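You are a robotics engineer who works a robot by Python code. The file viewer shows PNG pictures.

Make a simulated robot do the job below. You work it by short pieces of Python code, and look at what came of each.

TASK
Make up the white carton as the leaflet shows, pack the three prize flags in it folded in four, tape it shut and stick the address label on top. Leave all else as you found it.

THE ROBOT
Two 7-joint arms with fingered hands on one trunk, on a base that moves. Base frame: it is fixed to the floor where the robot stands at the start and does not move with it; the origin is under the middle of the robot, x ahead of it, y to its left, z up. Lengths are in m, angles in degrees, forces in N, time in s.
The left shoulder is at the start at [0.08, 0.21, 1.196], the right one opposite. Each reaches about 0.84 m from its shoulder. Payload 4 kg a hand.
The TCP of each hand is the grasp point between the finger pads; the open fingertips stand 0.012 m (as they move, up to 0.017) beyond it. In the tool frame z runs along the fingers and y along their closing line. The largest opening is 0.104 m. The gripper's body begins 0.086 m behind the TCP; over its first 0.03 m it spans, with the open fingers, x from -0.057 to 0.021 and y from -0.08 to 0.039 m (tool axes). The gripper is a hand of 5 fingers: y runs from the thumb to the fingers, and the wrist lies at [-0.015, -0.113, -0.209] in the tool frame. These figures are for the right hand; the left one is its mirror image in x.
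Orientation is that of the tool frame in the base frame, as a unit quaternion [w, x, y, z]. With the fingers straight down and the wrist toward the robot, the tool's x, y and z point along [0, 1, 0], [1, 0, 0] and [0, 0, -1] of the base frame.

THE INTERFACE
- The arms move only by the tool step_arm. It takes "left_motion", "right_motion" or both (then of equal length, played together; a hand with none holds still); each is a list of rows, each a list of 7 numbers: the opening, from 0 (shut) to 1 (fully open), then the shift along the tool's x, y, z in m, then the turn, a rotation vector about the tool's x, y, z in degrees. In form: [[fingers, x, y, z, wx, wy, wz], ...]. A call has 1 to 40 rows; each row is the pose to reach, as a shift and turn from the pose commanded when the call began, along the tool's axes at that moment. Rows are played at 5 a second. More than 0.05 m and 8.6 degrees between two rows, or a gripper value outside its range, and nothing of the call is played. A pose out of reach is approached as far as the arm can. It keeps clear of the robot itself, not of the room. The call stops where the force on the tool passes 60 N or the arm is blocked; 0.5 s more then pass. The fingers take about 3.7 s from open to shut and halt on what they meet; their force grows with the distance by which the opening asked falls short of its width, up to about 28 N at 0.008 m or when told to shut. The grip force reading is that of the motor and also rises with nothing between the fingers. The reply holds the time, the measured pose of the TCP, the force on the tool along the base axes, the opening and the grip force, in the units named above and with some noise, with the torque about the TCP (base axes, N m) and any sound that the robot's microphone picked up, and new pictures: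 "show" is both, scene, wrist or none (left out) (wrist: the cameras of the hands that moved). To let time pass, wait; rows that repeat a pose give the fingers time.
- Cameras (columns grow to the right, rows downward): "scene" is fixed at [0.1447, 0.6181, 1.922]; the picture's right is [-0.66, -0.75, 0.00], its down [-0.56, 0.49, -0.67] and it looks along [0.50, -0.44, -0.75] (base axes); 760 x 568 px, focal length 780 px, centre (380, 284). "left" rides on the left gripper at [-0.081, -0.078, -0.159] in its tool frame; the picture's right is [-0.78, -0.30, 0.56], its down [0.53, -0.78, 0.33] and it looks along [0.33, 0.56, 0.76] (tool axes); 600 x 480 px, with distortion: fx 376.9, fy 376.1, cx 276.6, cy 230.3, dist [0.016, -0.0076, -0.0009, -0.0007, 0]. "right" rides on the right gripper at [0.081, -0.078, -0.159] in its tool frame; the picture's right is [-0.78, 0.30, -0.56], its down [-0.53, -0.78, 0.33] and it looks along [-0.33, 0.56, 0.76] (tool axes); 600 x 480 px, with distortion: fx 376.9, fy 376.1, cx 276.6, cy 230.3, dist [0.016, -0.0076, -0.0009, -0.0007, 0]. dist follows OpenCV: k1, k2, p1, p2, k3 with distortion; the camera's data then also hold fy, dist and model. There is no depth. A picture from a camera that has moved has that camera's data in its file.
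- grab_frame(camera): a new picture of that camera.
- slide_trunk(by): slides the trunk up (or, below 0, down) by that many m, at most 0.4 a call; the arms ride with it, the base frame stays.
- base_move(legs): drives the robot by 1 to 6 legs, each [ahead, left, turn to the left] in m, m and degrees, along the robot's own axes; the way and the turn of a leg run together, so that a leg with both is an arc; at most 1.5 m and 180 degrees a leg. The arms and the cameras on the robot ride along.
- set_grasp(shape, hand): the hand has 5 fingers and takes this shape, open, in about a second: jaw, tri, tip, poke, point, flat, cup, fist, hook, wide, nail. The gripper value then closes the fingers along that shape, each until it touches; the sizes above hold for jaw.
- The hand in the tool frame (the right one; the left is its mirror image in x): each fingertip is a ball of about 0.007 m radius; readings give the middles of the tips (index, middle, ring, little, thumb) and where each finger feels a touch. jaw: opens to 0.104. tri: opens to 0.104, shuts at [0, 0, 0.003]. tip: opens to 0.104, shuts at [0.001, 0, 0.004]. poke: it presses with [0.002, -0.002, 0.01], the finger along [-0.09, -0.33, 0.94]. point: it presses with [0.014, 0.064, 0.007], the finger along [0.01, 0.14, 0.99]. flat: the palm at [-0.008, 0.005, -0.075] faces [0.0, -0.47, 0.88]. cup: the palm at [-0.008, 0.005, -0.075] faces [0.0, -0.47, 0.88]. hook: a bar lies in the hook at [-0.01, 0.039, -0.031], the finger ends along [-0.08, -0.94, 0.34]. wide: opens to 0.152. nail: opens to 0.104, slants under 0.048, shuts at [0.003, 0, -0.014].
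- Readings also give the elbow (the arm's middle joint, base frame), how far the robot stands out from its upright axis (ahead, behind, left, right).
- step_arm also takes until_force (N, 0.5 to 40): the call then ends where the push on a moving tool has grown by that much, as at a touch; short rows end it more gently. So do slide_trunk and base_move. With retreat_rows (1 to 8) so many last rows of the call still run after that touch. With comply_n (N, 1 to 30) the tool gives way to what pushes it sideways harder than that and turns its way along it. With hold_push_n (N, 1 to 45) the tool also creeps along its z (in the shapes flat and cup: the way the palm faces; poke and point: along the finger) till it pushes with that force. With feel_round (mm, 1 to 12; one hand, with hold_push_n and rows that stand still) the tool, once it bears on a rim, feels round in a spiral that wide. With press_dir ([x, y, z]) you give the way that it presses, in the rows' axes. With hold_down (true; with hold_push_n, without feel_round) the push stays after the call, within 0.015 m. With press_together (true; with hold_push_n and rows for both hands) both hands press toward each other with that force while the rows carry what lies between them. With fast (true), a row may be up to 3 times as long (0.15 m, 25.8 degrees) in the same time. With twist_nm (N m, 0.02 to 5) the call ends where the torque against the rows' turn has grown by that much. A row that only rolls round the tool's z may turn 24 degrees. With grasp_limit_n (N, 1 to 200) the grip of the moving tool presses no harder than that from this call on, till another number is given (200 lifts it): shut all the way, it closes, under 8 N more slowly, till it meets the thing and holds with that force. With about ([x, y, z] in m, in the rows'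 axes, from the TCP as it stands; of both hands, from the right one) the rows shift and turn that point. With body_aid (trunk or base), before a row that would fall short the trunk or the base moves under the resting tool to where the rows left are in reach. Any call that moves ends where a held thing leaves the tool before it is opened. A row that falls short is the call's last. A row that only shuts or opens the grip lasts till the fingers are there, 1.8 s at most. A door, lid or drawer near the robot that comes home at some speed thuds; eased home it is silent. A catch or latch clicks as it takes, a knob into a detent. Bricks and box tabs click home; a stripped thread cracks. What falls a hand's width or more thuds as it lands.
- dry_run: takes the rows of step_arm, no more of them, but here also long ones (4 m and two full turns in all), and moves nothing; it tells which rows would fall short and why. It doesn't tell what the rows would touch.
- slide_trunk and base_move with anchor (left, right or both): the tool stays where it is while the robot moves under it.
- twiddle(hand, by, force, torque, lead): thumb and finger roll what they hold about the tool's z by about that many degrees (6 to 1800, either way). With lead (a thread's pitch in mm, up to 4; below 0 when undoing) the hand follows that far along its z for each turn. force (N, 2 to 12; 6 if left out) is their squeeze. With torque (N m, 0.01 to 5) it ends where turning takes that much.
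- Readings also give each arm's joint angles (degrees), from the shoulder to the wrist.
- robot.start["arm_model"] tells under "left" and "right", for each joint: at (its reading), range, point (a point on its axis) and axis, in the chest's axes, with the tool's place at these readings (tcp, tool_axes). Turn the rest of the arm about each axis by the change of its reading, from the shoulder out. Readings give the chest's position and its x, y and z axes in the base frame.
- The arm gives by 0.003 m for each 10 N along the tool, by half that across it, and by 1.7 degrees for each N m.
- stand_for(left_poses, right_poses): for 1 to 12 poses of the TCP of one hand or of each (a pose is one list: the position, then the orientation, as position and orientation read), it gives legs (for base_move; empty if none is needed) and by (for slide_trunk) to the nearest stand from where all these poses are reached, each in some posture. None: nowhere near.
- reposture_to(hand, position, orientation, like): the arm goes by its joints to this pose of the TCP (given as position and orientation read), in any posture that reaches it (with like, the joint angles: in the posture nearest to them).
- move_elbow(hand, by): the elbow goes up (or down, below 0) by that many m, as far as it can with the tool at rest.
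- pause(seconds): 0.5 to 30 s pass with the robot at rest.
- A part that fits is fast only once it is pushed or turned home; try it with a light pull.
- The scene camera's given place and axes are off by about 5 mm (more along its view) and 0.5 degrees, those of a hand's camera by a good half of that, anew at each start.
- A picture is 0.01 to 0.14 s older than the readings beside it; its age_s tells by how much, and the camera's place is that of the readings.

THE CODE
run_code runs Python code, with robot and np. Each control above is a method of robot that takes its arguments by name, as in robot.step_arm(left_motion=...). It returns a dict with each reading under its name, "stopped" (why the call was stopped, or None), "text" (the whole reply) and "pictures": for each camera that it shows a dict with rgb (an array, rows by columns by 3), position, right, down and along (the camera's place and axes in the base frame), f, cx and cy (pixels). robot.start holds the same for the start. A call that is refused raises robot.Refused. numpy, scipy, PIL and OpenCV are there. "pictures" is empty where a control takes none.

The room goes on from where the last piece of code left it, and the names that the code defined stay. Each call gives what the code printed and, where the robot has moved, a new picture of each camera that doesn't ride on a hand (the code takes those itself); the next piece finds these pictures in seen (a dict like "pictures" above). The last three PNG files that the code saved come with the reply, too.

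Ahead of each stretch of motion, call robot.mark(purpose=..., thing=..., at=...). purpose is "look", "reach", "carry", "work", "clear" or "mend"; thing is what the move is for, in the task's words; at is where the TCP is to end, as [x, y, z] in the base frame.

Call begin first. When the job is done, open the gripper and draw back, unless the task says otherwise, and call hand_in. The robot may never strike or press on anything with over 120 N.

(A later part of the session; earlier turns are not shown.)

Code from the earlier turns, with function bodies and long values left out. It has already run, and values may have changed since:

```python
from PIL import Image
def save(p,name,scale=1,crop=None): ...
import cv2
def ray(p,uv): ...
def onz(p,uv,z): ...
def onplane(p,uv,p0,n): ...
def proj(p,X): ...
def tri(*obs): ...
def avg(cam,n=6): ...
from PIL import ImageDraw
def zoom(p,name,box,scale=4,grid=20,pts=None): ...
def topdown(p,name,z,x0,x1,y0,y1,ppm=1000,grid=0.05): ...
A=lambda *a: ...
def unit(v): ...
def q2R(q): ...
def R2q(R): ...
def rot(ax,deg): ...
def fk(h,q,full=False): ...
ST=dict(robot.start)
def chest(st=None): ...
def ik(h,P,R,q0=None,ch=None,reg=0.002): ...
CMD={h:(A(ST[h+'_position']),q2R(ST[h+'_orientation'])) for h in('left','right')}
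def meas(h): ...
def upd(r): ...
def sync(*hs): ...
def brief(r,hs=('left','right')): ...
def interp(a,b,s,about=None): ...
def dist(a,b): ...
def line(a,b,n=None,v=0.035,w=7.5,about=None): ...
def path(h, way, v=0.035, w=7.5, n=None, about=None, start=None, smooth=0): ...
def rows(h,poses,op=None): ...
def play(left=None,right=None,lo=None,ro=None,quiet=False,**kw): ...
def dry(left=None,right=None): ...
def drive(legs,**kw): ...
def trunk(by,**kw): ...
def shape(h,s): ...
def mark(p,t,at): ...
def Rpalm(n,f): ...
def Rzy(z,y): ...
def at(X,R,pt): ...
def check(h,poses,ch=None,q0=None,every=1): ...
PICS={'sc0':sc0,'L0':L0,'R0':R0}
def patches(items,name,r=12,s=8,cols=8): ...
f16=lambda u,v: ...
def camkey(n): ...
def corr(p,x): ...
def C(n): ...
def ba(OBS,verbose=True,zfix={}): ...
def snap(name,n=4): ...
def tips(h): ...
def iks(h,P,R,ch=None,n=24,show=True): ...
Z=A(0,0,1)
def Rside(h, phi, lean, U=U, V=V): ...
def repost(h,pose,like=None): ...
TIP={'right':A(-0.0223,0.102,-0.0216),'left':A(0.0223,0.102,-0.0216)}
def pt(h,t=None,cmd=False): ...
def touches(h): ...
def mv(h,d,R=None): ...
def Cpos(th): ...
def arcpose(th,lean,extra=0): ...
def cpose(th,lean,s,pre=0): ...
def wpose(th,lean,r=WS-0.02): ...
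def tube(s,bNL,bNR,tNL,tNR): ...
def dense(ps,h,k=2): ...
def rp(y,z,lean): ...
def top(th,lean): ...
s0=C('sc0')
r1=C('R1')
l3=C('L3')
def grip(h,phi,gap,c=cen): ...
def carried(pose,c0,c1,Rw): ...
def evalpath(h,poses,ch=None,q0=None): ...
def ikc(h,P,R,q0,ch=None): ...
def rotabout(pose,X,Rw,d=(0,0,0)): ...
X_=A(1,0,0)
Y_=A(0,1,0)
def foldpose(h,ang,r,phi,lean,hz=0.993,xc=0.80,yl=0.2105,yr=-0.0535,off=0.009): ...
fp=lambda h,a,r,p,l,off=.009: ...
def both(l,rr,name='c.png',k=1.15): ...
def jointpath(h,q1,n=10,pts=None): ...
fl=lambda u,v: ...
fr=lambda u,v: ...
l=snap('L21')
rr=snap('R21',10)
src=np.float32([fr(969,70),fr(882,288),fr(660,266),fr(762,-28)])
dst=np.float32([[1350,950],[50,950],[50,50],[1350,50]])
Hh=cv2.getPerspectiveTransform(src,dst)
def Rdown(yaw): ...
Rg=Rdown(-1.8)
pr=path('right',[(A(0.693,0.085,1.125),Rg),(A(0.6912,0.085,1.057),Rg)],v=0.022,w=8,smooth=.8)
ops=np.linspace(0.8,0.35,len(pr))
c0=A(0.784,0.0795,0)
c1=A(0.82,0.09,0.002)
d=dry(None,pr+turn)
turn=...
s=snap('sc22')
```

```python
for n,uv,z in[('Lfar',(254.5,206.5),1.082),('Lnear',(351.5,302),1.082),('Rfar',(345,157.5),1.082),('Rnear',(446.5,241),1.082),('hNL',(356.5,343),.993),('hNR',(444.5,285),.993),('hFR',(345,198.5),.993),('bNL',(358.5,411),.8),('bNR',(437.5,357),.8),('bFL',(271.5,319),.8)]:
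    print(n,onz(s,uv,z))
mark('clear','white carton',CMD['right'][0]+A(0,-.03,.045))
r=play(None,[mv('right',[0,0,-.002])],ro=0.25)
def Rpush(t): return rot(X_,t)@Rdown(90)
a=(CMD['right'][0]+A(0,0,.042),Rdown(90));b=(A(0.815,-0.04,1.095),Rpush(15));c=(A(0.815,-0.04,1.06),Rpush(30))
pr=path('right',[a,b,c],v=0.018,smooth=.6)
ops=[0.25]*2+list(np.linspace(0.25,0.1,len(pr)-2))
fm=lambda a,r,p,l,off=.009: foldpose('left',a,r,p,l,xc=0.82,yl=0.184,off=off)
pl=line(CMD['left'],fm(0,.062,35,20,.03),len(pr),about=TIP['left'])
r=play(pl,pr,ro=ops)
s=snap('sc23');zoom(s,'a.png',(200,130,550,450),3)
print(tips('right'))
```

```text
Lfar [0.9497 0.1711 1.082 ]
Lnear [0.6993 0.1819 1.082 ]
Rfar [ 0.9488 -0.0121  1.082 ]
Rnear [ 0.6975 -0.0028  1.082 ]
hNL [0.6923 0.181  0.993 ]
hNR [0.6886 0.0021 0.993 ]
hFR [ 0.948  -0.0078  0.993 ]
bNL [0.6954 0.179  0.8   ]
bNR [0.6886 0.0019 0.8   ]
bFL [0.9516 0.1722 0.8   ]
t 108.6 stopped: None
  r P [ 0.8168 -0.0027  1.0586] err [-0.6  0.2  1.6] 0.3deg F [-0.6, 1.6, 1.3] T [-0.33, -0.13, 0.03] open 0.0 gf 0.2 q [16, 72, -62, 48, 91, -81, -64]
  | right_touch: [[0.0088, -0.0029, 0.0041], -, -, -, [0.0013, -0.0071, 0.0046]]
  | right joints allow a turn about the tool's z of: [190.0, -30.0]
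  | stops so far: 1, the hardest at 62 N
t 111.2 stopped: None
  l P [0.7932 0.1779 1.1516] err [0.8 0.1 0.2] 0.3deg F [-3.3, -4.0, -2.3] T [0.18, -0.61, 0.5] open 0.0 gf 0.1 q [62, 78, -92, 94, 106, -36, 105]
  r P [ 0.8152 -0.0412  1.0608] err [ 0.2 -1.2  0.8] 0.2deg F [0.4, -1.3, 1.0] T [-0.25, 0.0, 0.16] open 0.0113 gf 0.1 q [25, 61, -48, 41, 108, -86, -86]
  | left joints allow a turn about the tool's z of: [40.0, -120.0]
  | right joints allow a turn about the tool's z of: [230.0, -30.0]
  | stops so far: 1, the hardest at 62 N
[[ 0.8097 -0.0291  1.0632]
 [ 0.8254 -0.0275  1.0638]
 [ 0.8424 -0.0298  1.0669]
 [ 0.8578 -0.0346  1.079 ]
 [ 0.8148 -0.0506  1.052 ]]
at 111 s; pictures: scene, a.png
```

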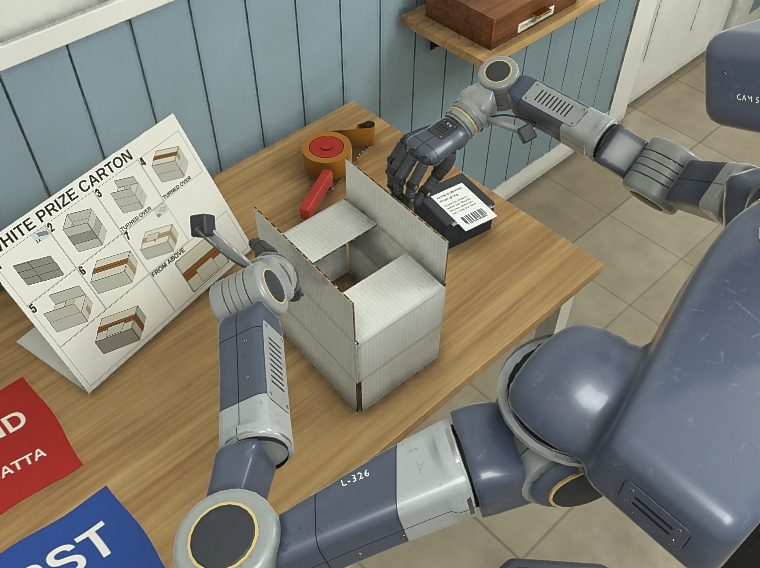

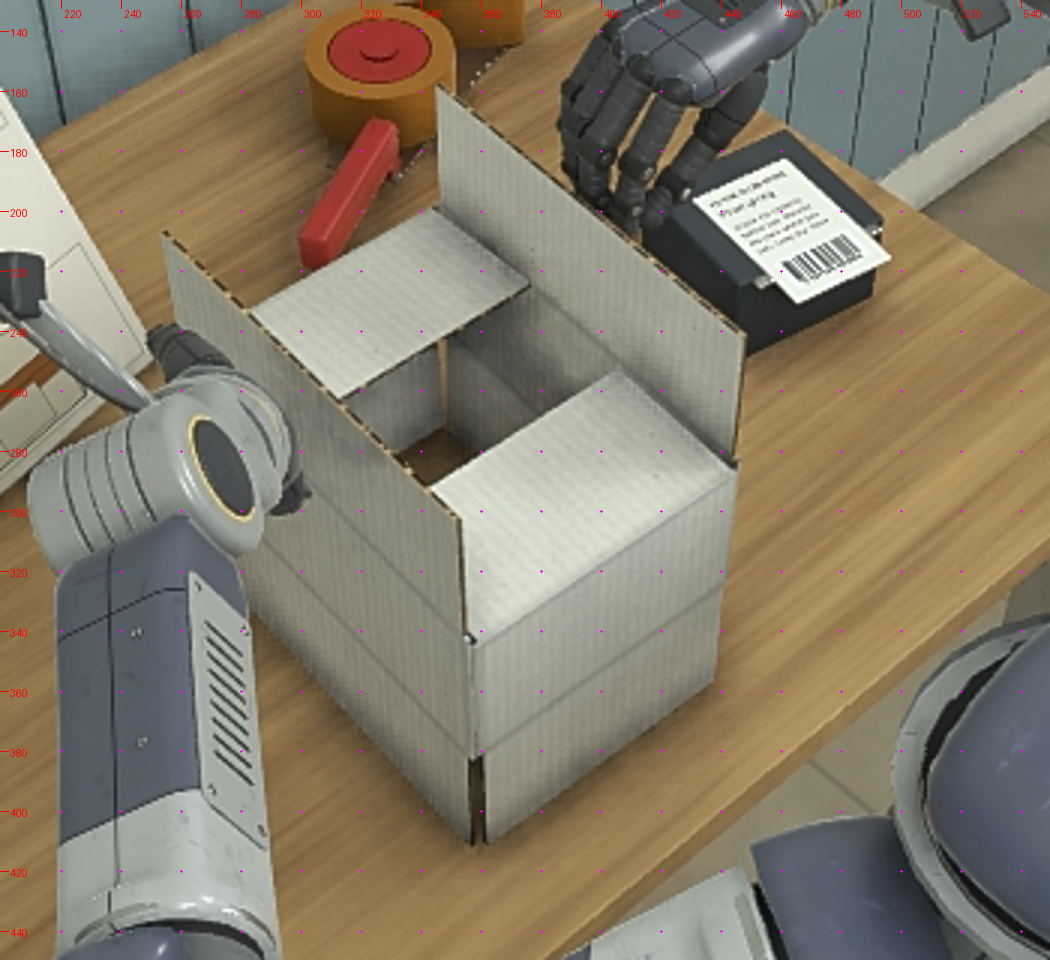

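```python
PUSH=A(-0.011,0.013,0.004)
def fmL(a,p,l,r=.062,off=.009): return foldpose('left',a,r,p,l,xc=0.82,yl=0.1765,off=off)
def fmR(a,t,r=.062,off=.009):
    a=np.radians(a);H=A(0.826,-0.0065,0.993);d=Y_*np.sin(a)+Z*np.cos(a);n=-Y_*np.cos(a)+Z*np.sin(a)
    return at(H+d*r+n*off,Rpush(t),PUSH)
angs=[-6,4,15,26,37,48,59,70,78]
pl=[fmL(a,35-i,20) for i,a in enumerate(angs)];pr=[fmR(a,30-2.2*i) for i,a in enumerate(angs)]
mark('work','white carton',pr[-1][0])
r=play(pl,pr)
print(touches('left'),touches('right'))
pl=[fmL(a,26,20) for a in(83,88,92,96)];pr=[fmR(a,11) for a in(83,88,92,96)]
r=play(pl,pr,until_force=6)
print(touches('left'),touches('right'))
l=snap('L24');rr=snap('R24');both(l,rr)
```

```text
t 113.5 stopped: None
  l P [0.8044 0.0845 1.1165] err [0.8 1.9 2.5] 1.1deg F [-2.7, -1.7, 2.7] T [0.84, -0.62, 0.75] open 0.0 gf 0.0 q [45, 81, -97, 87, 101, -33, 120]
  r P [0.8147 0.037  1.0201] err [-0.3 -1.7  4.3] 0.4deg F [-0.7, -6.6, 6.4] T [0.21, -0.24, -0.11] open 0.0116 gf 0.0 q [15, 65, -58, 44, 97, -74, -74]
  | left_touch: [-, [0.0145, 0.1156, -0.0189], [0.0378, 0.1, -0.0175], -, -]
  | right_touch: [[0.0103, 0.0141, 0.0124], [-0.0074, 0.0121, 0.0124], -, -, -]
  | left joints allow a turn about the tool's z of: [190.0, -120.0]
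  | right joints allow a turn about the tool's z of: [200.0, -30.0]
  | stops so far: 1, the hardest at 62 N
[None, [0.8345, 0.1225, 1.0089], [0.8077, 0.1148, 1.0125], None, None] [[0.8044, 0.0534, 1.011], [0.8221, 0.0515, 1.0107], None, None, None]
t 114.6 stopped: stopped in row 3 (right hand): the force on the tool changed by as much as was asked; the commanded pose now lies on the row's line, as far along as the tool got
  l P [0.8067 0.0821 1.1116] err [ 1.7  3.3 16.6] 0.9deg F [-3.9, -2.5, 3.3] T [0.6, -0.95, 0.5] open 0.0 gf 0.1 q [44, 80, -97, 86, 101, -34, 120]
  r P [0.815  0.0412 1.0161] err [ 0.  -1.4 19.2] 0.4deg F [-0.5, -1.3, 2.9] T [0.08, 0.03, -0.15] open 0.0113 gf 0.0 q [14, 65, -59, 44, 96, -74, -73]
  | left_touch: [-, [0.0143, 0.1132, -0.017], -, -, -]
  | right_touch: [[0.0107, 0.0126, 0.0116], -, -, -, -]
  | left joints allow a turn about the tool's z of: [190.0, -110.0]
  | right joints allow a turn about the tool's z of: [190.0, -30.0]
  | stops so far: 1, the hardest at 62 N
  | stopped in row 3 (right hand): the force on the tool changed by as much as was asked; the commanded pose now lies on the row's line, as far along as the tool got
[None, [0.8345, 0.1175, 1.0054], None, None, None] [[0.8043, 0.0558, 1.0072], None, None, None, None]
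at 115 s; pictures: scene, c.png
```

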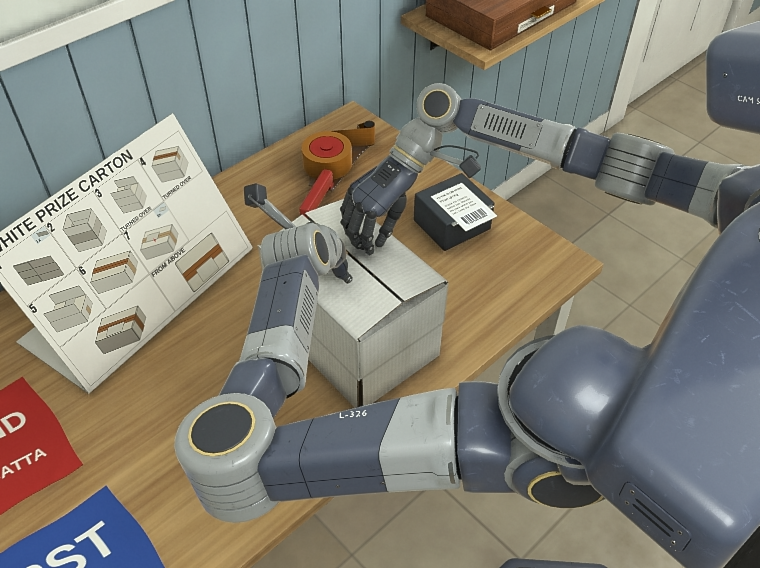

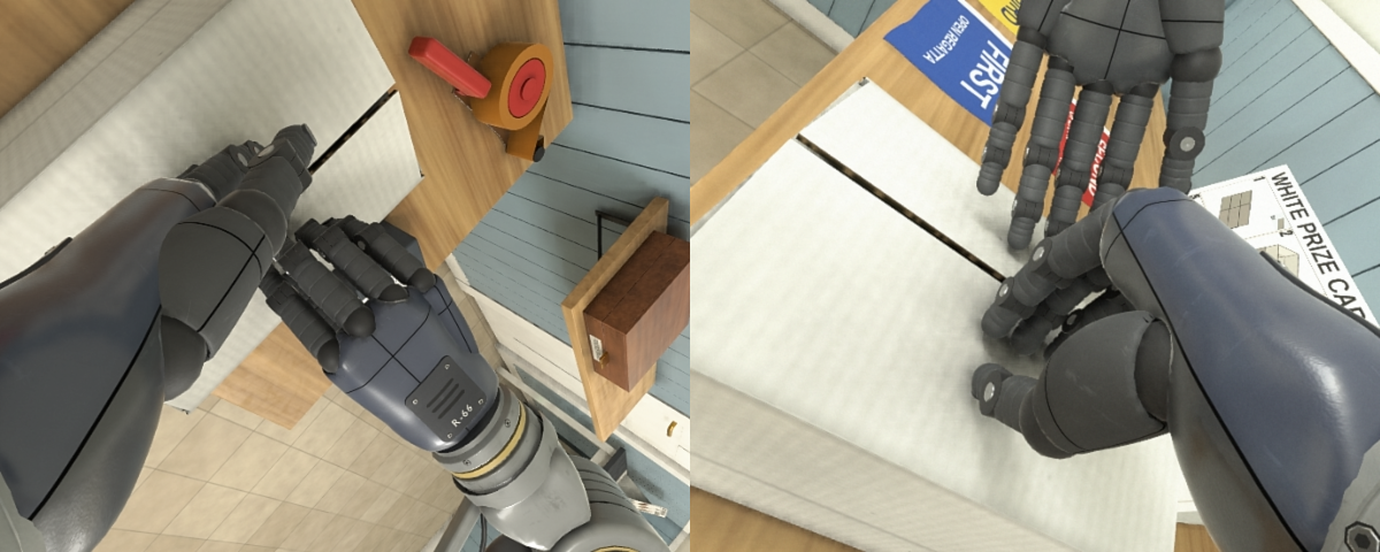

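```python
pl=[fmL(a,26,20) for a in(84,89,91,91,91,91,91,91)];pr=[fmR(a,11) for a in(84,89,91,91,91,91,91,91)]
mark('work','white carton',pr[-1][0])
r=play(pl,pr)
print(touches('left'),touches('right'))
s=snap('sc25');zoom(s,'a.png',(260,180,480,430),4)
```

```text
t 116.7 stopped: None
  l P [0.8027 0.0765 1.1018] err [-2.3 -2.8  1.3] 1.3deg F [-3.3, -5.5, 1.6] T [0.32, -0.71, 0.5] open 0.0 gf 0.1 q [44, 76, -96, 85, 102, -33, 116]
  r P [0.815  0.0439 1.008 ] err [0.  1.8 5.6] 0.4deg F [-1.0, 0.5, 14.4] T [-0.06, -0.1, -0.15] open 0.011 gf 0.3 q [13, 64, -58, 43, 96, -73, -74]
  | left_mean force: [-2.73, -5.13, 2.37]
  | left_touch: [-, [0.0157, 0.1116, -0.0174], [0.0365, 0.1028, -0.0211], -, -]
  | right_mean force: [-0.39, -0.21, 12.02]
  | right_touch: [-, -, -, -, [0.0044, -0.0149, 0.013]]
  | left joints allow a turn about the tool's z of: [180.0, -110.0]
  | right joints allow a turn about the tool's z of: [190.0, -30.0]
  | stops so far: 1, the hardest at 62 N
[None, [0.8292, 0.1077, 0.9954], [0.8063, 0.1069, 0.995], None, None] [None, None, None, None, [0.8105, 0.0318, 0.9924]]
at 117 s; pictures: scene, a.png
```

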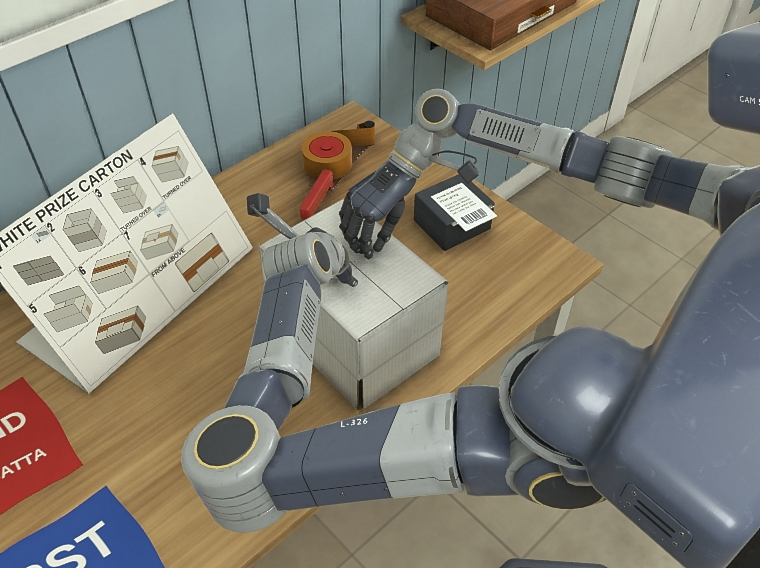

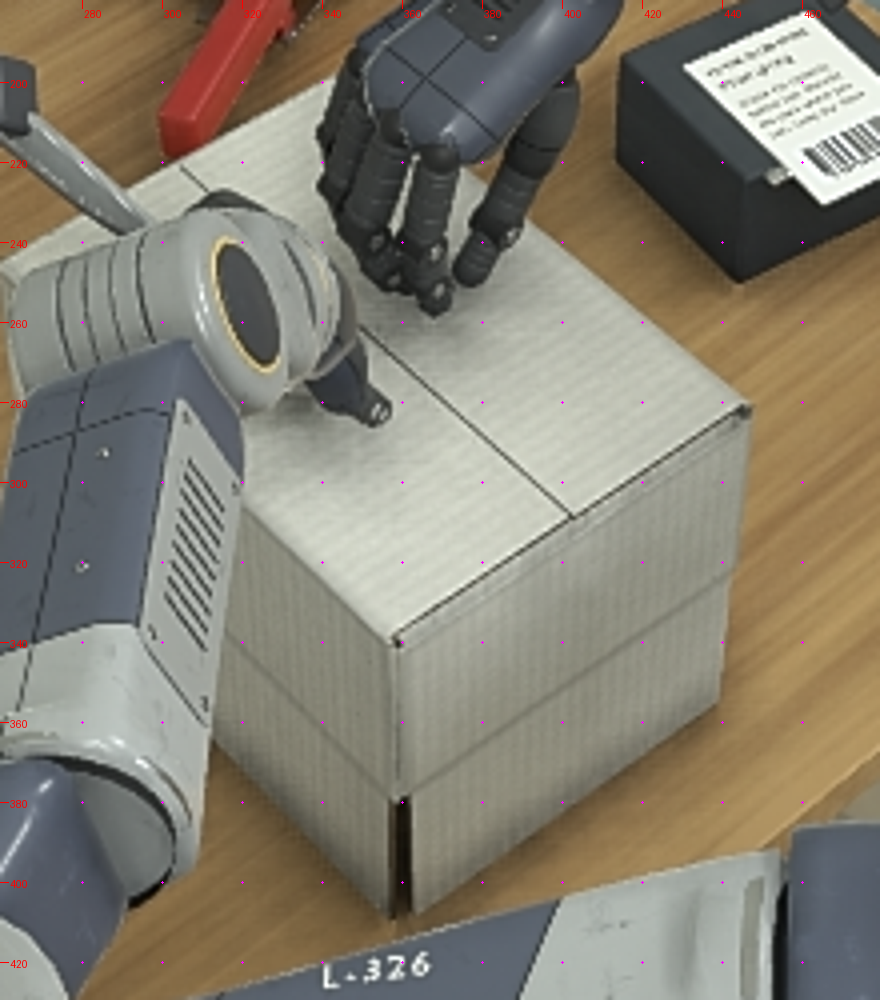

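```python
print('seam near',onz(s,(403,308.7),.995),'far',onz(s,(304.5,220.7),.995),'NL',onz(s,(358,340),.995),'NR',onz(s,(446.5,281.5),.995))
l24=C('L24')
print('roller',tri((s0,(368.7,123.6)),(r1,(328,33)),(l24,fl(540,151))))
print('hub',tri((s0,(326,146.3)),(l3,(526.5,155)),(l24,fl(527,89))))
zoom(l24,'a.png',(345,20,495,150),7,10)
pl=[fmL(80,26,20),fmL(66,26,20),fmL(52,26,20,off=.015),fmL(40,27,20,off=.03)];pr=[fmR(80,11),fmR(66,11),fmR(52,10,off=.02),fmR(42,8,off=.045)]
mark('clear','white carton',pr[-1][0])
r=play(pl,pr)
E1=unit([-0.487,0.873,0]);E2=np.cross(E1,Z);print(E2)
ROL=A(1.2235,-0.298,0.8285)
Rgun=Rzy([0,0,-1],E2);Pgun=ROL+E1*0.213+E2*0.033;Pgun[2]=0.819
print(Pgun,Rgun)
print(robot.stand_for(right_poses=[list(map(float,Pgun))+list(map(float,R2q(Rgun)))])['text'])
l=snap('L26');rr=snap('R26');both(l,rr)
```

```text
seam near [0.6946 0.0855 0.995 ] far [0.9485 0.081  0.995 ] NL [0.694  0.1766 0.995 ] NR [ 0.6906 -0.0042  0.995 ]
roller (array([ 1.2279, -0.2987,  0.8532]), [0.0027, 0.0004, 0.0027])
hub (array([ 1.2277, -0.1793,  0.8524]), [0.0017, 0.0009, 0.0016])
t 118.8 stopped: None
  l P [0.8018 0.1239 1.1561] err [-1.8 -0.6 -3. ] 1.1deg F [-3.1, -4.0, -2.3] T [0.05, -0.61, 0.42] open 0.0 gf 0.1 q [51, 81, -90, 88, 107, -41, 114]
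  r P [ 0.8148 -0.0132  1.0692] err [-0.2 -1.3 -2.1] 0.4deg F [-0.4, -0.5, 0.7] T [-0.11, 0.13, 0.02] open 0.0101 gf 0.0 q [20, 69, -57, 50, 95, -82, -68]
  | left joints allow a turn about the tool's z of: [210.0, -120.0]
  | right joints allow a turn about the tool's z of: [210.0, -40.0]
  | stops so far: 1, the hardest at 62 N
[ 0.8733  0.4872 -0.    ]
[ 1.1486 -0.0959  0.819 ] [[-0.4872  0.8733  0.    ]
 [ 0.8733  0.4872  0.    ]
 [ 0.      0.     -1.    ]]
legs: [[0.375, 0.0, 0.0]]
by: 0.0
at 119 s; pictures: scene, a.png, c.png
```

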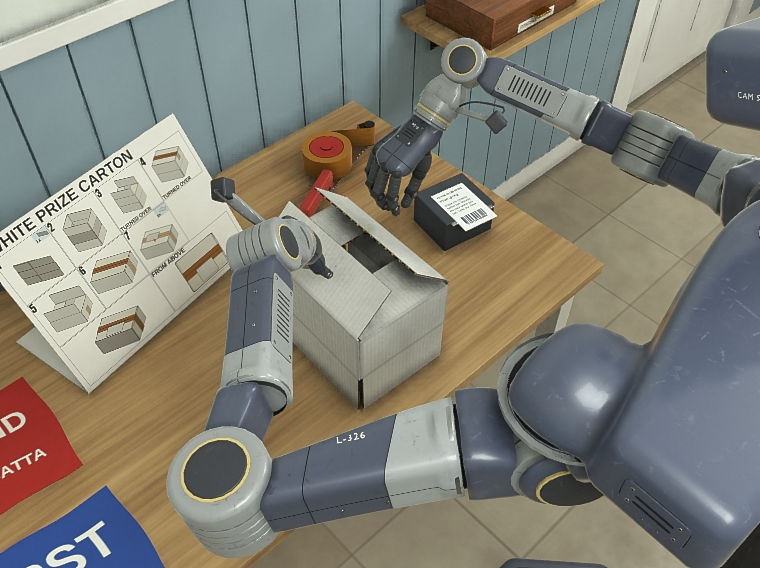

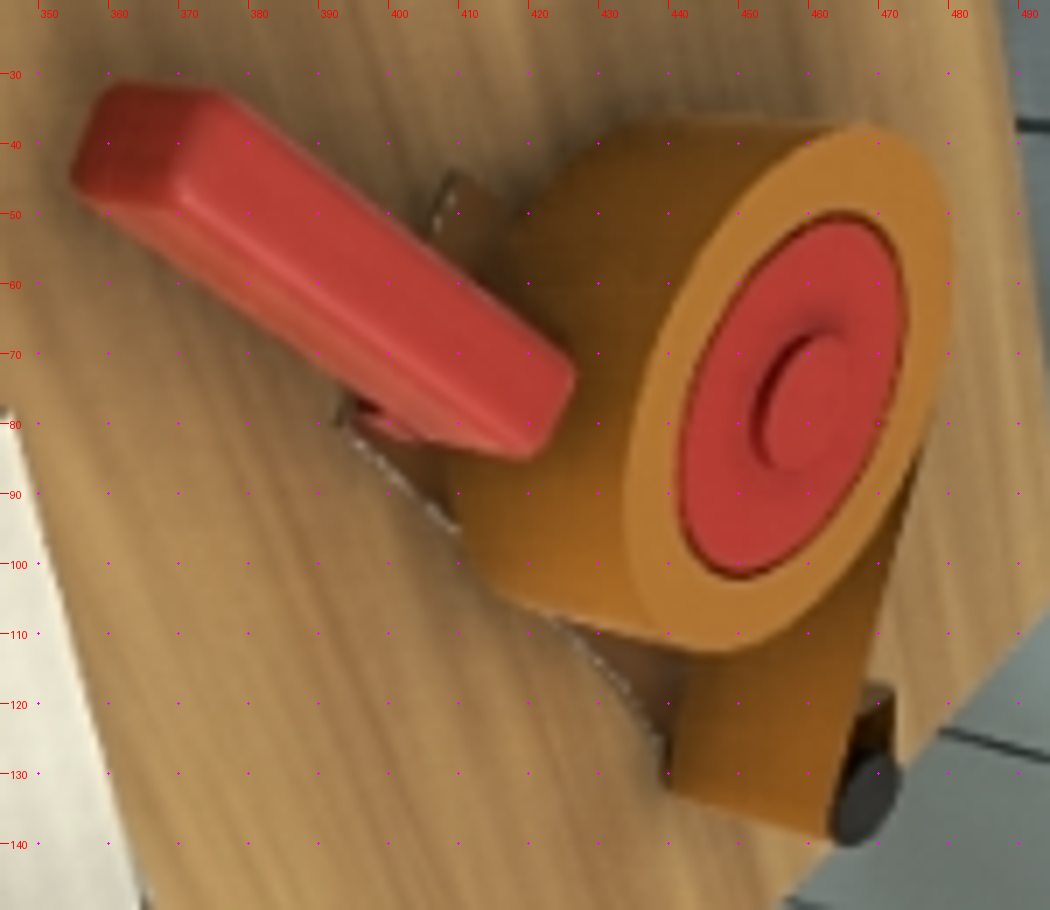

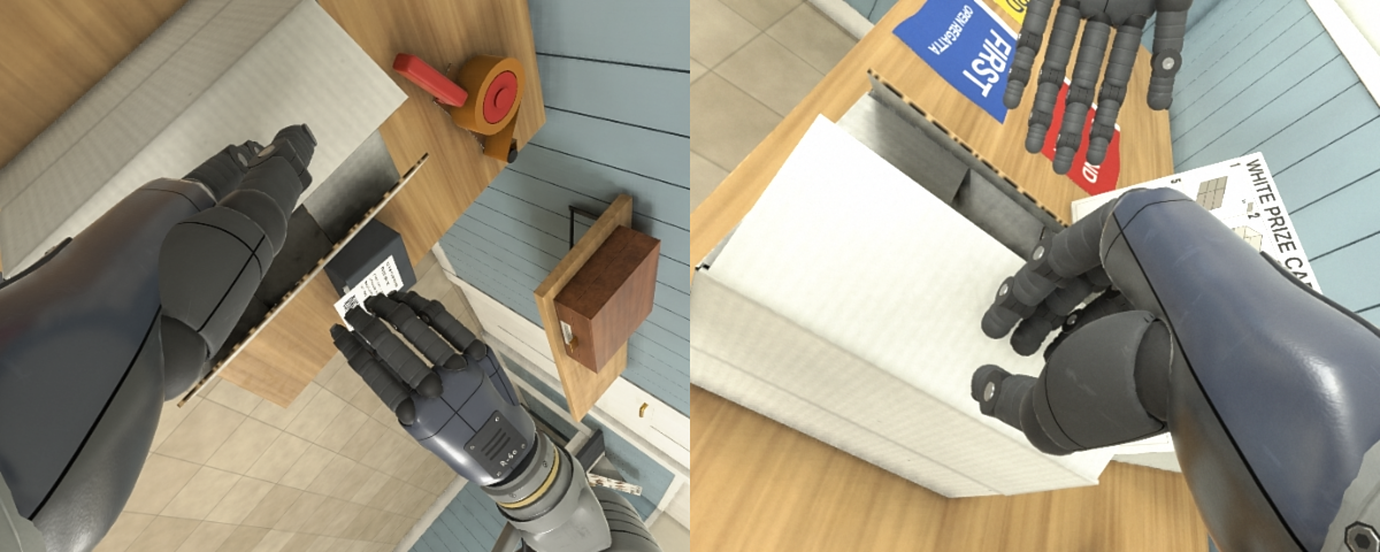

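```python
print('butt top a',tri((s0,(299.3,208.5)),(l3,(491,136)),(l24,(376,33.5))))
print('butt top b',tri((s0,(307,210)),(l3,(482.5,149)),(l24,(370,46.5))))
print('neck top a',tri((s0,(323,168.7)),(l3,(507.5,156)),(l24,(426.5,72.5))))
print('neck top b',tri((s0,(331,170.5)),(l3,(501,165)),(l24,(420,84))))
for nm,uv,zs in[('sc3',(700,295),(1.25,1.3,1.35)),('sc3',(600,470),(1.2,1.3)),('sc3',(565,530),(1.2,1.3)),('sc3',(665,195),(1.45,1.55))]:
    print(uv,[onz(C(nm),uv,z).round(2) for z in zs])
im=Image.new('RGB',(1400,760))
im.paste(Image.fromarray(PICS['sc3']['rgb']).crop((440,250,760,568)).resize((700,696),Image.LANCZOS),(0,0))
im.paste(Image.fromarray(PICS['sc22']['rgb']).crop((440,250,760,568)).resize((700,696),Image.LANCZOS),(700,0));im.save('a.png')
print(ST['stands out'],robot.start['stands out'])
for nm in PICS:
    if nm[0] in 'LR':
        p=C(nm);u=proj(p,[[0.34,0.05,0.8]])[0];dep=(A(0.34,0.05,0.8)-p['position'])@p['along']
        if dep>0 and -60<u[0]<660 and -60<u[1]<540: print(nm,u)
```

```text
butt top a (array([ 1.1205, -0.024 ,  0.8404]), [0.0021, 0.001, 0.0015])
butt top b (array([ 1.1036, -0.031 ,  0.8425]), [0.0011, 0.0007, 0.0015])
neck top a (array([ 1.18  , -0.1332,  0.8438]), [0.0004, 0.0003, 0.0005])
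neck top b (array([ 1.1649, -0.1416,  0.8434]), [0.0008, 0.0008, 0.0005])
(700, 295) [array([ 0.34, -0.03,  1.25]), array([0.32, 0.01, 1.3 ]), array([0.31, 0.06, 1.35])]
(600, 470) [array([0.28, 0.2 , 1.2 ]), array([0.26, 0.25, 1.3 ])]
(565, 530) [array([0.27, 0.27, 1.2 ]), array([0.25, 0.32, 1.3 ])]
(665, 195) [array([0.37, 0.08, 1.45]), array([0.32, 0.2 , 1.55])]
[0.66, 0.27, 0.52, 0.4] [0.57, 0.27, 0.3, 0.48]
L0 [516.065 475.026]
R0 [629.0818 211.6066]
L1 [541.5215 534.9839]
L2 [538.1495 531.2746]
R5 [654.9776 534.3693]
L17 [  6.1805 392.0565]
R17 [592.1493 371.8525]
L18 [  9.3227 404.5055]
R18 [590.9809 387.7309]
L19 [  1.1894 394.1813]
R19 [598.5451 376.9884]
L20 [ 23.8519 432.9997]
R20 [573.0077 411.3238]
L21 [-19.1293 514.6171]
R21 [653.7238 437.3798]
at 119 s; pictures: a.png
```

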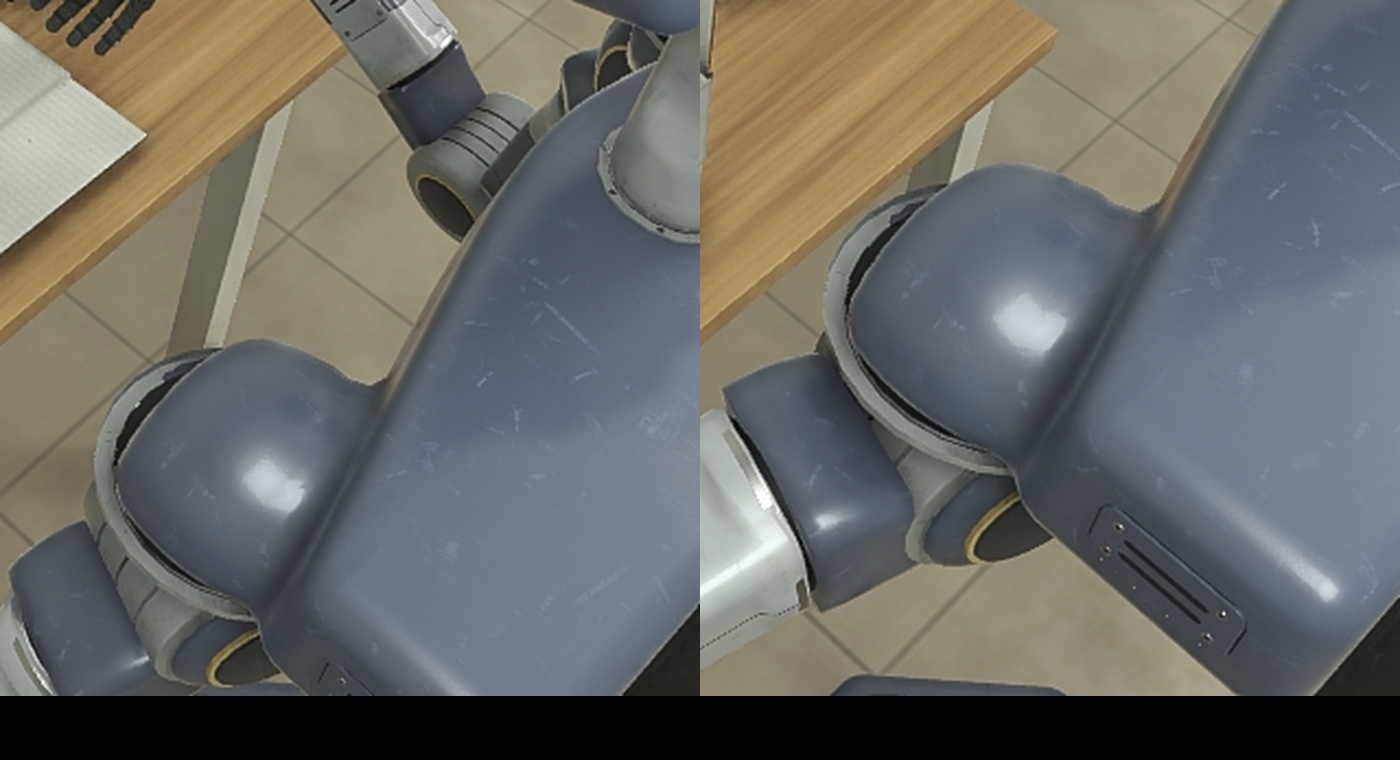

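```python
def Rflat(yaw,pitch,roll=0):
    f=rot(Z,yaw)@A(np.cos(np.radians(pitch)),0,-np.sin(np.radians(pitch)));n=rot(Z,yaw)@A(-np.sin(np.radians(pitch)),0,-np.cos(np.radians(pitch)))
    return rot(f,roll)@Rpalm(n,f)
# gun frame in the tool frame (nominal): roller centre
RT=A(-0.213,-0.033,-0.0095)
def gunpose(roller,gam,yaw=0,RT_=None,G=None):
    g=np.radians(gam);Rz=rot(Z,yaw);e1=Rz@A(-np.cos(g),0,np.sin(g));zz=Rz@Y_
    Rg=np.stack([e1,np.cross(zz,e1),zz],1)
    R=Rg if G is None else Rg@G.T
    return at(roller,R,RT if RT_ is None else RT_)
for bx,bz in((0.30,1.28),(0.33,1.28),(0.33,1.20)):
  ch=(A(bx,0.05,bz),np.eye(3));print('base',bx,bz)
  for top_ in(0.995,0.906):
    ps=[gunpose([0.965,0.083,top_-0.05],95),gunpose([0.965,0.083,top_],92),gunpose([0.94,0.083,top_+.012],85),gunpose([0.82,0.083,top_+.012],65),gunpose([0.70,0.083,top_+.012],48),gunpose([0.678,0.083,top_-.06],45),gunpose([0.678,0.083,top_-.06],70)]
    mm,ee,els,qs=evalpath('right',ps,ch,[20,40,-30,60,60,-40,40]);print('R',top_,'margin %.0f err %.3f'%(mm,ee));print(np.c_[qs.round(0),els.round(2)][[0,3,5]])
    for yw in(-50,-75):
        ps=[at([0.78,0.3,1.13],Rflat(yw,12),TIP['left']),at([0.79,0.07,top_+.008],Rflat(yw,12),TIP['left'])]
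        mm,ee,els,qs=evalpath('left',ps,ch);print('L',yw,'margin %.0f err %.3f'%(mm,ee),qs[-1].round(0),els[-1].round(2))
```

```text
base 0.3 1.28
R 0.995 margin 19 err 0.000
[[  1.    55.   -14.    43.    90.   -45.    17.     0.61  -0.17   1.09]
 [  7.    12.   -17.   109.    83.   -43.     9.     0.42  -0.17   0.98]
 [ 12.   -38.   -15.   116.   114.   -68.   -62.     0.18  -0.12   1.05]]
L -50 margin 9 err 0.000 [  79.   37. -103.  115.   51.  -51.  -17.] [0.39 0.44 1.04]
L -75 margin 27 err 0.000 [ 63.  58. -95.  95.  99. -52. -57.] [0.47 0.5  1.12]
R 0.906 margin 27 err 0.000
[[ -3.    53.    -4.    29.    97.   -48.    -4.     0.6   -0.15   1.08]
 [ -1.     4.    -8.    98.    99.   -45.   -18.     0.38  -0.16   0.98]
 [  7.   -32.   -11.    97.   122.   -74.   -77.     0.2   -0.14   1.04]]
L -50 margin 9 err 0.000 [  87.   33. -117.  103.   52.  -38.  -30.] [0.37 0.43 1.03]
L -75 margin 27 err 0.000 [ 64.  46. -98.  83.  96. -51. -71.] [0.46 0.47 1.07]
base 0.33 1.28
R 0.995 margin 16 err 0.000
[[  4.    49.   -19.    55.    87.   -44.    25.     0.62  -0.18   1.07]
 [ 11.     7.   -21.   115.    81.   -43.    10.     0.42  -0.17   0.98]
 [ 12.   -45.   -14.   118.   113.   -73.   -66.     0.19  -0.12   1.08]]
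L -50 margin 2 err 0.000 [  89.   37. -113.  121.   48.  -51.  -16.] [0.39 0.45 1.04]
L -75 margin 22 err 0.000 [ 70.  53. -96. 101.  94. -55. -55.] [0.47 0.49 1.1 ]
R 0.906 margin 28 err 0.000
[[ -0.    45.   -11.    43.    96.   -45.     3.     0.6   -0.16   1.05]
 [  4.    -2.   -13.   104.    99.   -46.   -18.     0.38  -0.16   0.98]
 [ 10.   -38.   -11.    98.   120.   -78.   -79.     0.21  -0.13   1.06]]
L -50 margin 2 err 0.000 [  95.   35. -126.  107.   49.  -36.  -28.] [0.37 0.44 1.04]
L -75 margin 22 err 0.000 [  71.   45. -103.   89.   93.  -51.  -69.] [0.46 0.47 1.07]
base 0.33 1.2
R 0.995 margin 3 err 0.000
[[  6.    56.   -22.    60.    81.   -45.    40.     0.64  -0.19   1.02]
 [ 14.    21.   -27.   120.    65.   -44.    38.     0.49  -0.19   0.91]
 [  9.   -46.   -17.   133.   107.   -63.   -54.     0.18  -0.13   1.01]]
L -50 margin 10 err 0.000 [ 74.  39. -90. 129.  52. -66.  -7.] [0.44 0.45 0.97]
L -75 margin 22 err 0.000 [ 66.  62. -87. 107.  98. -60. -44.] [0.5  0.51 1.06]
R 0.906 margin 17 err 0.000
[[  4.    48.   -19.    54.    88.   -44.    23.     0.62  -0.18   0.99]
 [ 10.     5.   -20.   114.    83.   -43.     7.     0.42  -0.17   0.9 ]
 [ 12.   -44.   -14.   116.   114.   -73.   -67.     0.19  -0.12   1.  ]]
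L -50 margin 10 err 0.000 [  90.   36. -115.  120.   48.  -50.  -18.] [0.39 0.44 0.96]
L -75 margin 22 err 0.000 [ 70.  51. -96. 100.  92. -56. -56.] [0.47 0.49 1.01]
at 119 s; pictures: none, as the robot has not moved
```

```python
ROL=A(1.2245,-0.298,0.8285)
Pgun=ROL+E1*0.213+E2*0.033;Pgun[2]=0.819
c=A(ST['chest position']);dx=0.45-c[0];dz=1.22-c[2];print(dx,dz)
pre=(Pgun+A(-dx,0,-dz+0.075),Rgun)
pr=path('right',[(A(0.86,-0.075,1.06),Rdown(55)),pre],v=0.025,w=6,smooth=1)
pl=path('left',[at([0.72,0.26,1.16],Rflat(-75,12),TIP['left'])],w=6.5,about=TIP['left'])
n=max(len(pl),len(pr));pl=path('left',[pl[-1]],n=n,about=TIP['left']);pr=path('right',[(A(0.86,-0.075,1.06),Rdown(55)),pre],n=n,smooth=1)
d=dry(pl,pr)
if 'every row' in d['text']:
    mark('reach','tape gun',Pgun)
    r=play(pl,pr,ro=np.linspace(0.15,0.68,n))
    r=drive([[round(dx,3),0,0]])
    rr=snap('R27');l=snap('L27');both(l,rr)
```

```text
0.2247 -0.09749999999999992
every row is in reach
left fingertips at the last pose, as now bent (base frame): [[0.685, 0.257, 1.157], [0.71, 0.253, 1.152], [0.729, 0.267, 1.157], [0.744, 0.296, 1.164], [0.645, 0.294, 1.168]]
right fingertips at the last pose, as now bent (base frame): [[0.932, -0.086, 0.985], [0.94, -0.101, 0.986], [0.948, -0.116, 0.99], [0.958, -0.127, 1.002], [0.912, -0.104, 0.987]]
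t 124.3 stopped: None
  l P [0.6734 0.3423 1.1057] err [-1.2 -0.9 -5.4] 1.1deg F [0.3, -3.2, 0.6] T [0.46, -0.06, -0.08] open 0.0 gf 0.0 q [74, 65, -69, 82, 114, -88, -69]
  r P [ 0.9241 -0.0973  0.9896] err [-0.8 -1.4 -1.9] 0.6deg F [-0.7, 0.6, 0.9] T [-0.33, 0.01, 0.11] open 0.0716 gf 0.1 q [21, 68, -68, 44, 66, -52, -12]
  | left joints allow a turn about the tool's z of: [110.0, -220.0]
  | right joints allow a turn about the tool's z of: [90.0, -30.0]
  | stops so far: 1, the hardest at 62 N
t 126.9 stopped: None
  l P [0.9005 0.3423 1.1059] err [0. 0. 0.] 0.0deg F [0.4, -1.8, 1.4] T [0.42, -0.03, 0.05] open 0.0 gf 0.2 q [74, 66, -69, 82, 114, -87, -68]
  r P [ 1.1509 -0.0973  0.9897] err [0. 0. 0.] 0.0deg F [-0.4, 0.6, -0.8] T [-0.1, -0.12, 0.03] open 0.0716 gf 0.1 q [21, 68, -68, 44, 67, -52, -12]
  | stops so far: 1, the hardest at 62 N
[0.4485, 0.0499, 0.3] [0.4517, 0.0514, 1.3153]
at 127 s; pictures: scene, c.png
```

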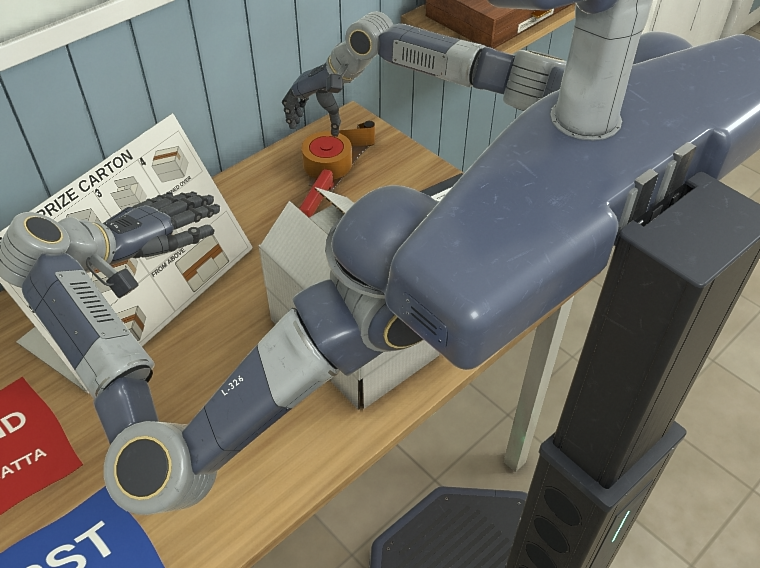

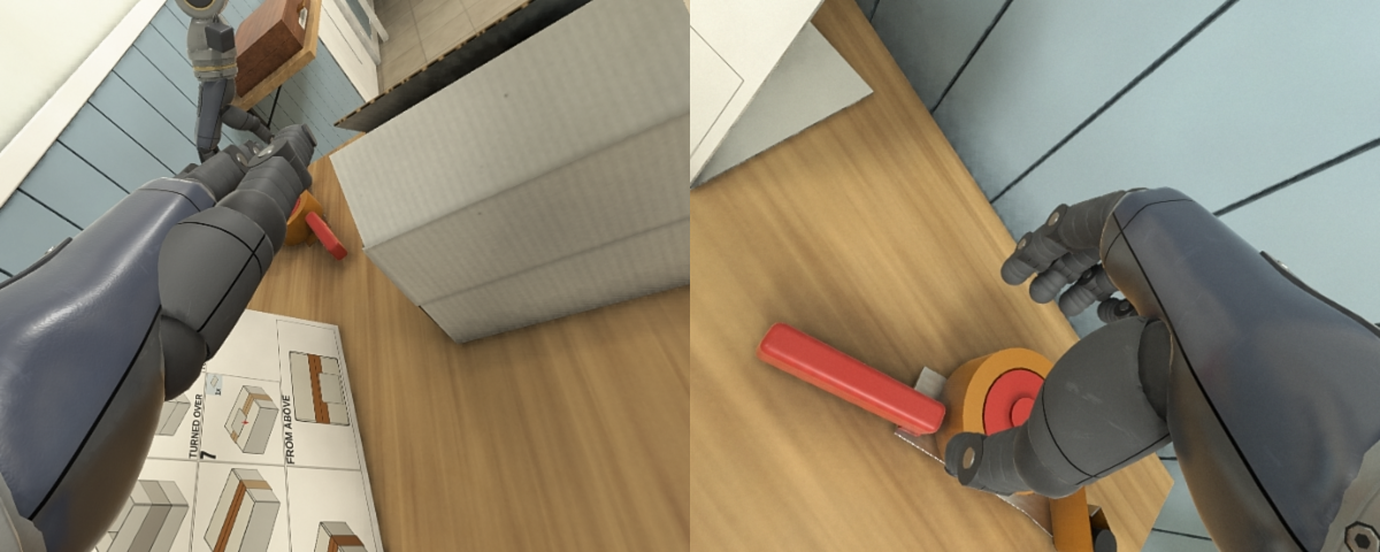

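```python
mark('reach','tape gun',Pgun)
trunk(-0.09)
rr=snap('R28');r27=C('R27')
im1=topdown(r27,'a.png',0.844,1.08,1.26,-0.22,0.0,3000,0.02);im2=topdown(rr,'a.png',0.844,1.08,1.26,-0.22,0.0,3000,0.02)
im=Image.new('RGB',(1320,540));im.paste(im1,(0,0));im.paste(im2,(660,0));d=ImageDraw.Draw(im)
for o in(0,660):
  for e1 in(0.1656,0.213,0.293):
    p=ROL+E1*e1+E2*0.033;c_,r_=(0-p[1])*3000+o,(1.26-p[0])*3000;d.ellipse([c_-4,r_-4,c_+4,r_+4],outline=(0,255,0))
im.save('a.png')
```

```text
t 128.5 stopped: None
  l P [0.8998 0.3415 1.0172] err [0. 0. 0.] 0.0deg F [0.7, -3.5, -0.8] T [0.36, -0.21, -0.23] open 0.0 gf 0.1 q [74, 66, -69, 82, 114, -87, -68]
  r P [ 1.1506 -0.0976  0.9011] err [0. 0. 0.] 0.0deg F [-1.0, 0.5, 0.3] T [-0.11, -0.01, -0.01] open 0.0716 gf 0.1 q [21, 68, -68, 44, 67, -52, -12]
  | stops so far: 1, the hardest at 62 N
[0.4509, 0.0513, 1.2253]
at 129 s; pictures: scene, a.png
```

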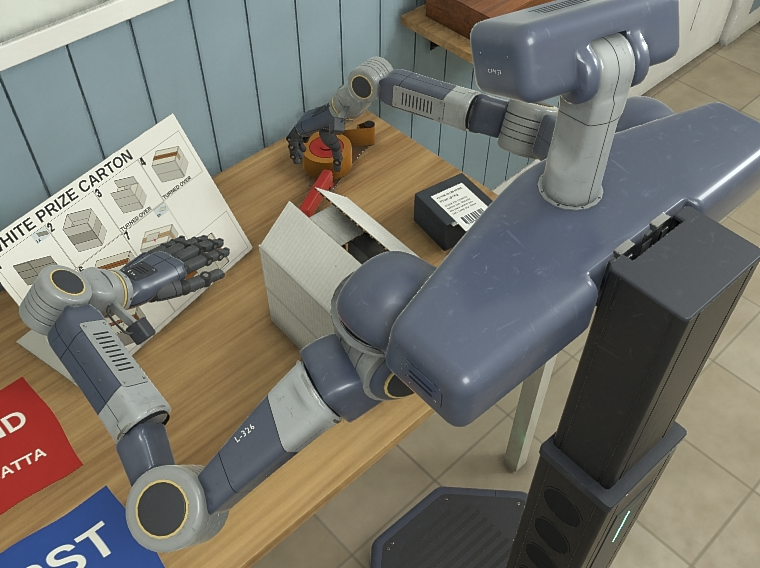

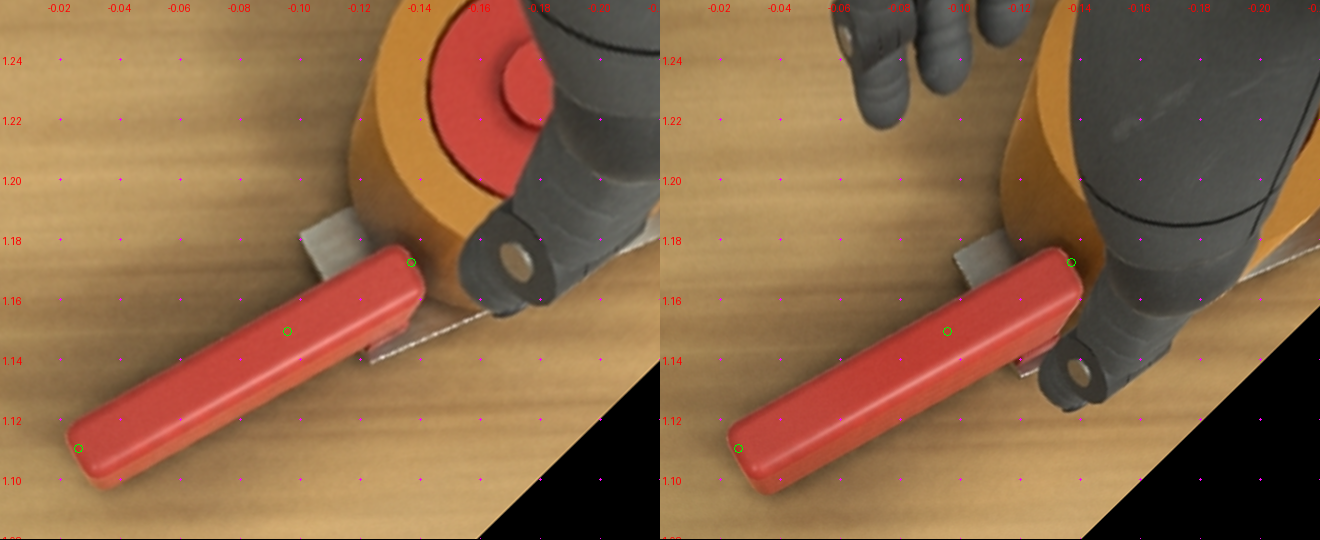

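```python
Pg=Pgun-E2*0.001
pr=line(CMD['right'],(Pg,Rgun),5)
r=play(None,pr,ro=[.6,.55,.5,.48,.45])
print(touches('right'))
r=play(None,[pr[-1]],ro=0.0,grasp_limit_n=200)
r=play(None,[pr[-1]]*2,ro=0.0)
print(ST['right_fingertips'])
rr=snap('R29');save(rr,'r.png',1.5)
```

```text
t 130.0 stopped: None
  r P [ 1.1486 -0.0957  0.8178] err [-0.1  0.7 -1.2] 0.1deg F [0.0, -0.4, 2.0] T [-0.18, 0.11, 0.28] open 0.0426 gf 0.1 q [17, 61, -65, 34, 68, -43, -21]
  | right joints allow a turn about the tool's z of: [80.0, -20.0]
  | stops so far: 1, the hardest at 62 N
None
t 131.9 stopped: None
  r P [ 1.1487 -0.0957  0.8179] err [ 0.   0.7 -1.1] 0.2deg F [0.5, 0.1, 1.5] T [-0.1, 0.1, 0.29] open 0.0133 gf 28.5 q [17, 61, -65, 34, 68, -43, -21]
  | left_mean force: [0.15, -3.57, -0.61]
  | right_mean force: [0.25, -0.04, 2.1]
  | right_touch: [[0.0004, 0.0103, 0.0043], [-0.0102, 0.0087, 0.0026], [-0.028, 0.0068, 0.0004], -, [-0.0004, -0.0123, 0.0035]]
  | right joints allow a turn about the tool's z of: [80.0, -20.0]
  | stops so far: 1, the hardest at 62 N
t 132.4 stopped: None
  r P [ 1.1487 -0.0957  0.8179] err [ 0.   0.7 -1.1] 0.2deg F [0.2, 0.3, 2.1] T [-0.08, 0.04, 0.26] open 0.0122 gf 28.2 q [17, 61, -65, 34, 68, -43, -21]
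  | left_mean force: [0.15, -3.55, -0.6]
  | right_mean force: [0.34, 0.28, 1.54]
  | right_touch: [[0.0015, 0.0106, 0.0038], [-0.0102, 0.0086, 0.0032], [-0.0258, 0.0053, -0.0005], -, [-0.0001, -0.0123, 0.0027]]
  | right joints allow a turn about the tool's z of: [80.0, -20.0]
  | stops so far: 1, the hardest at 62 N
[[-0.0007, 0.0143, 0.0032], [-0.0115, 0.0133, 0.0025], [-0.0269, 0.0114, 0.0002], [-0.0418, 0.0076, -0.0116], [0.0008, -0.0162, 0.0033]]
at 132 s; pictures: scene, r.png
```

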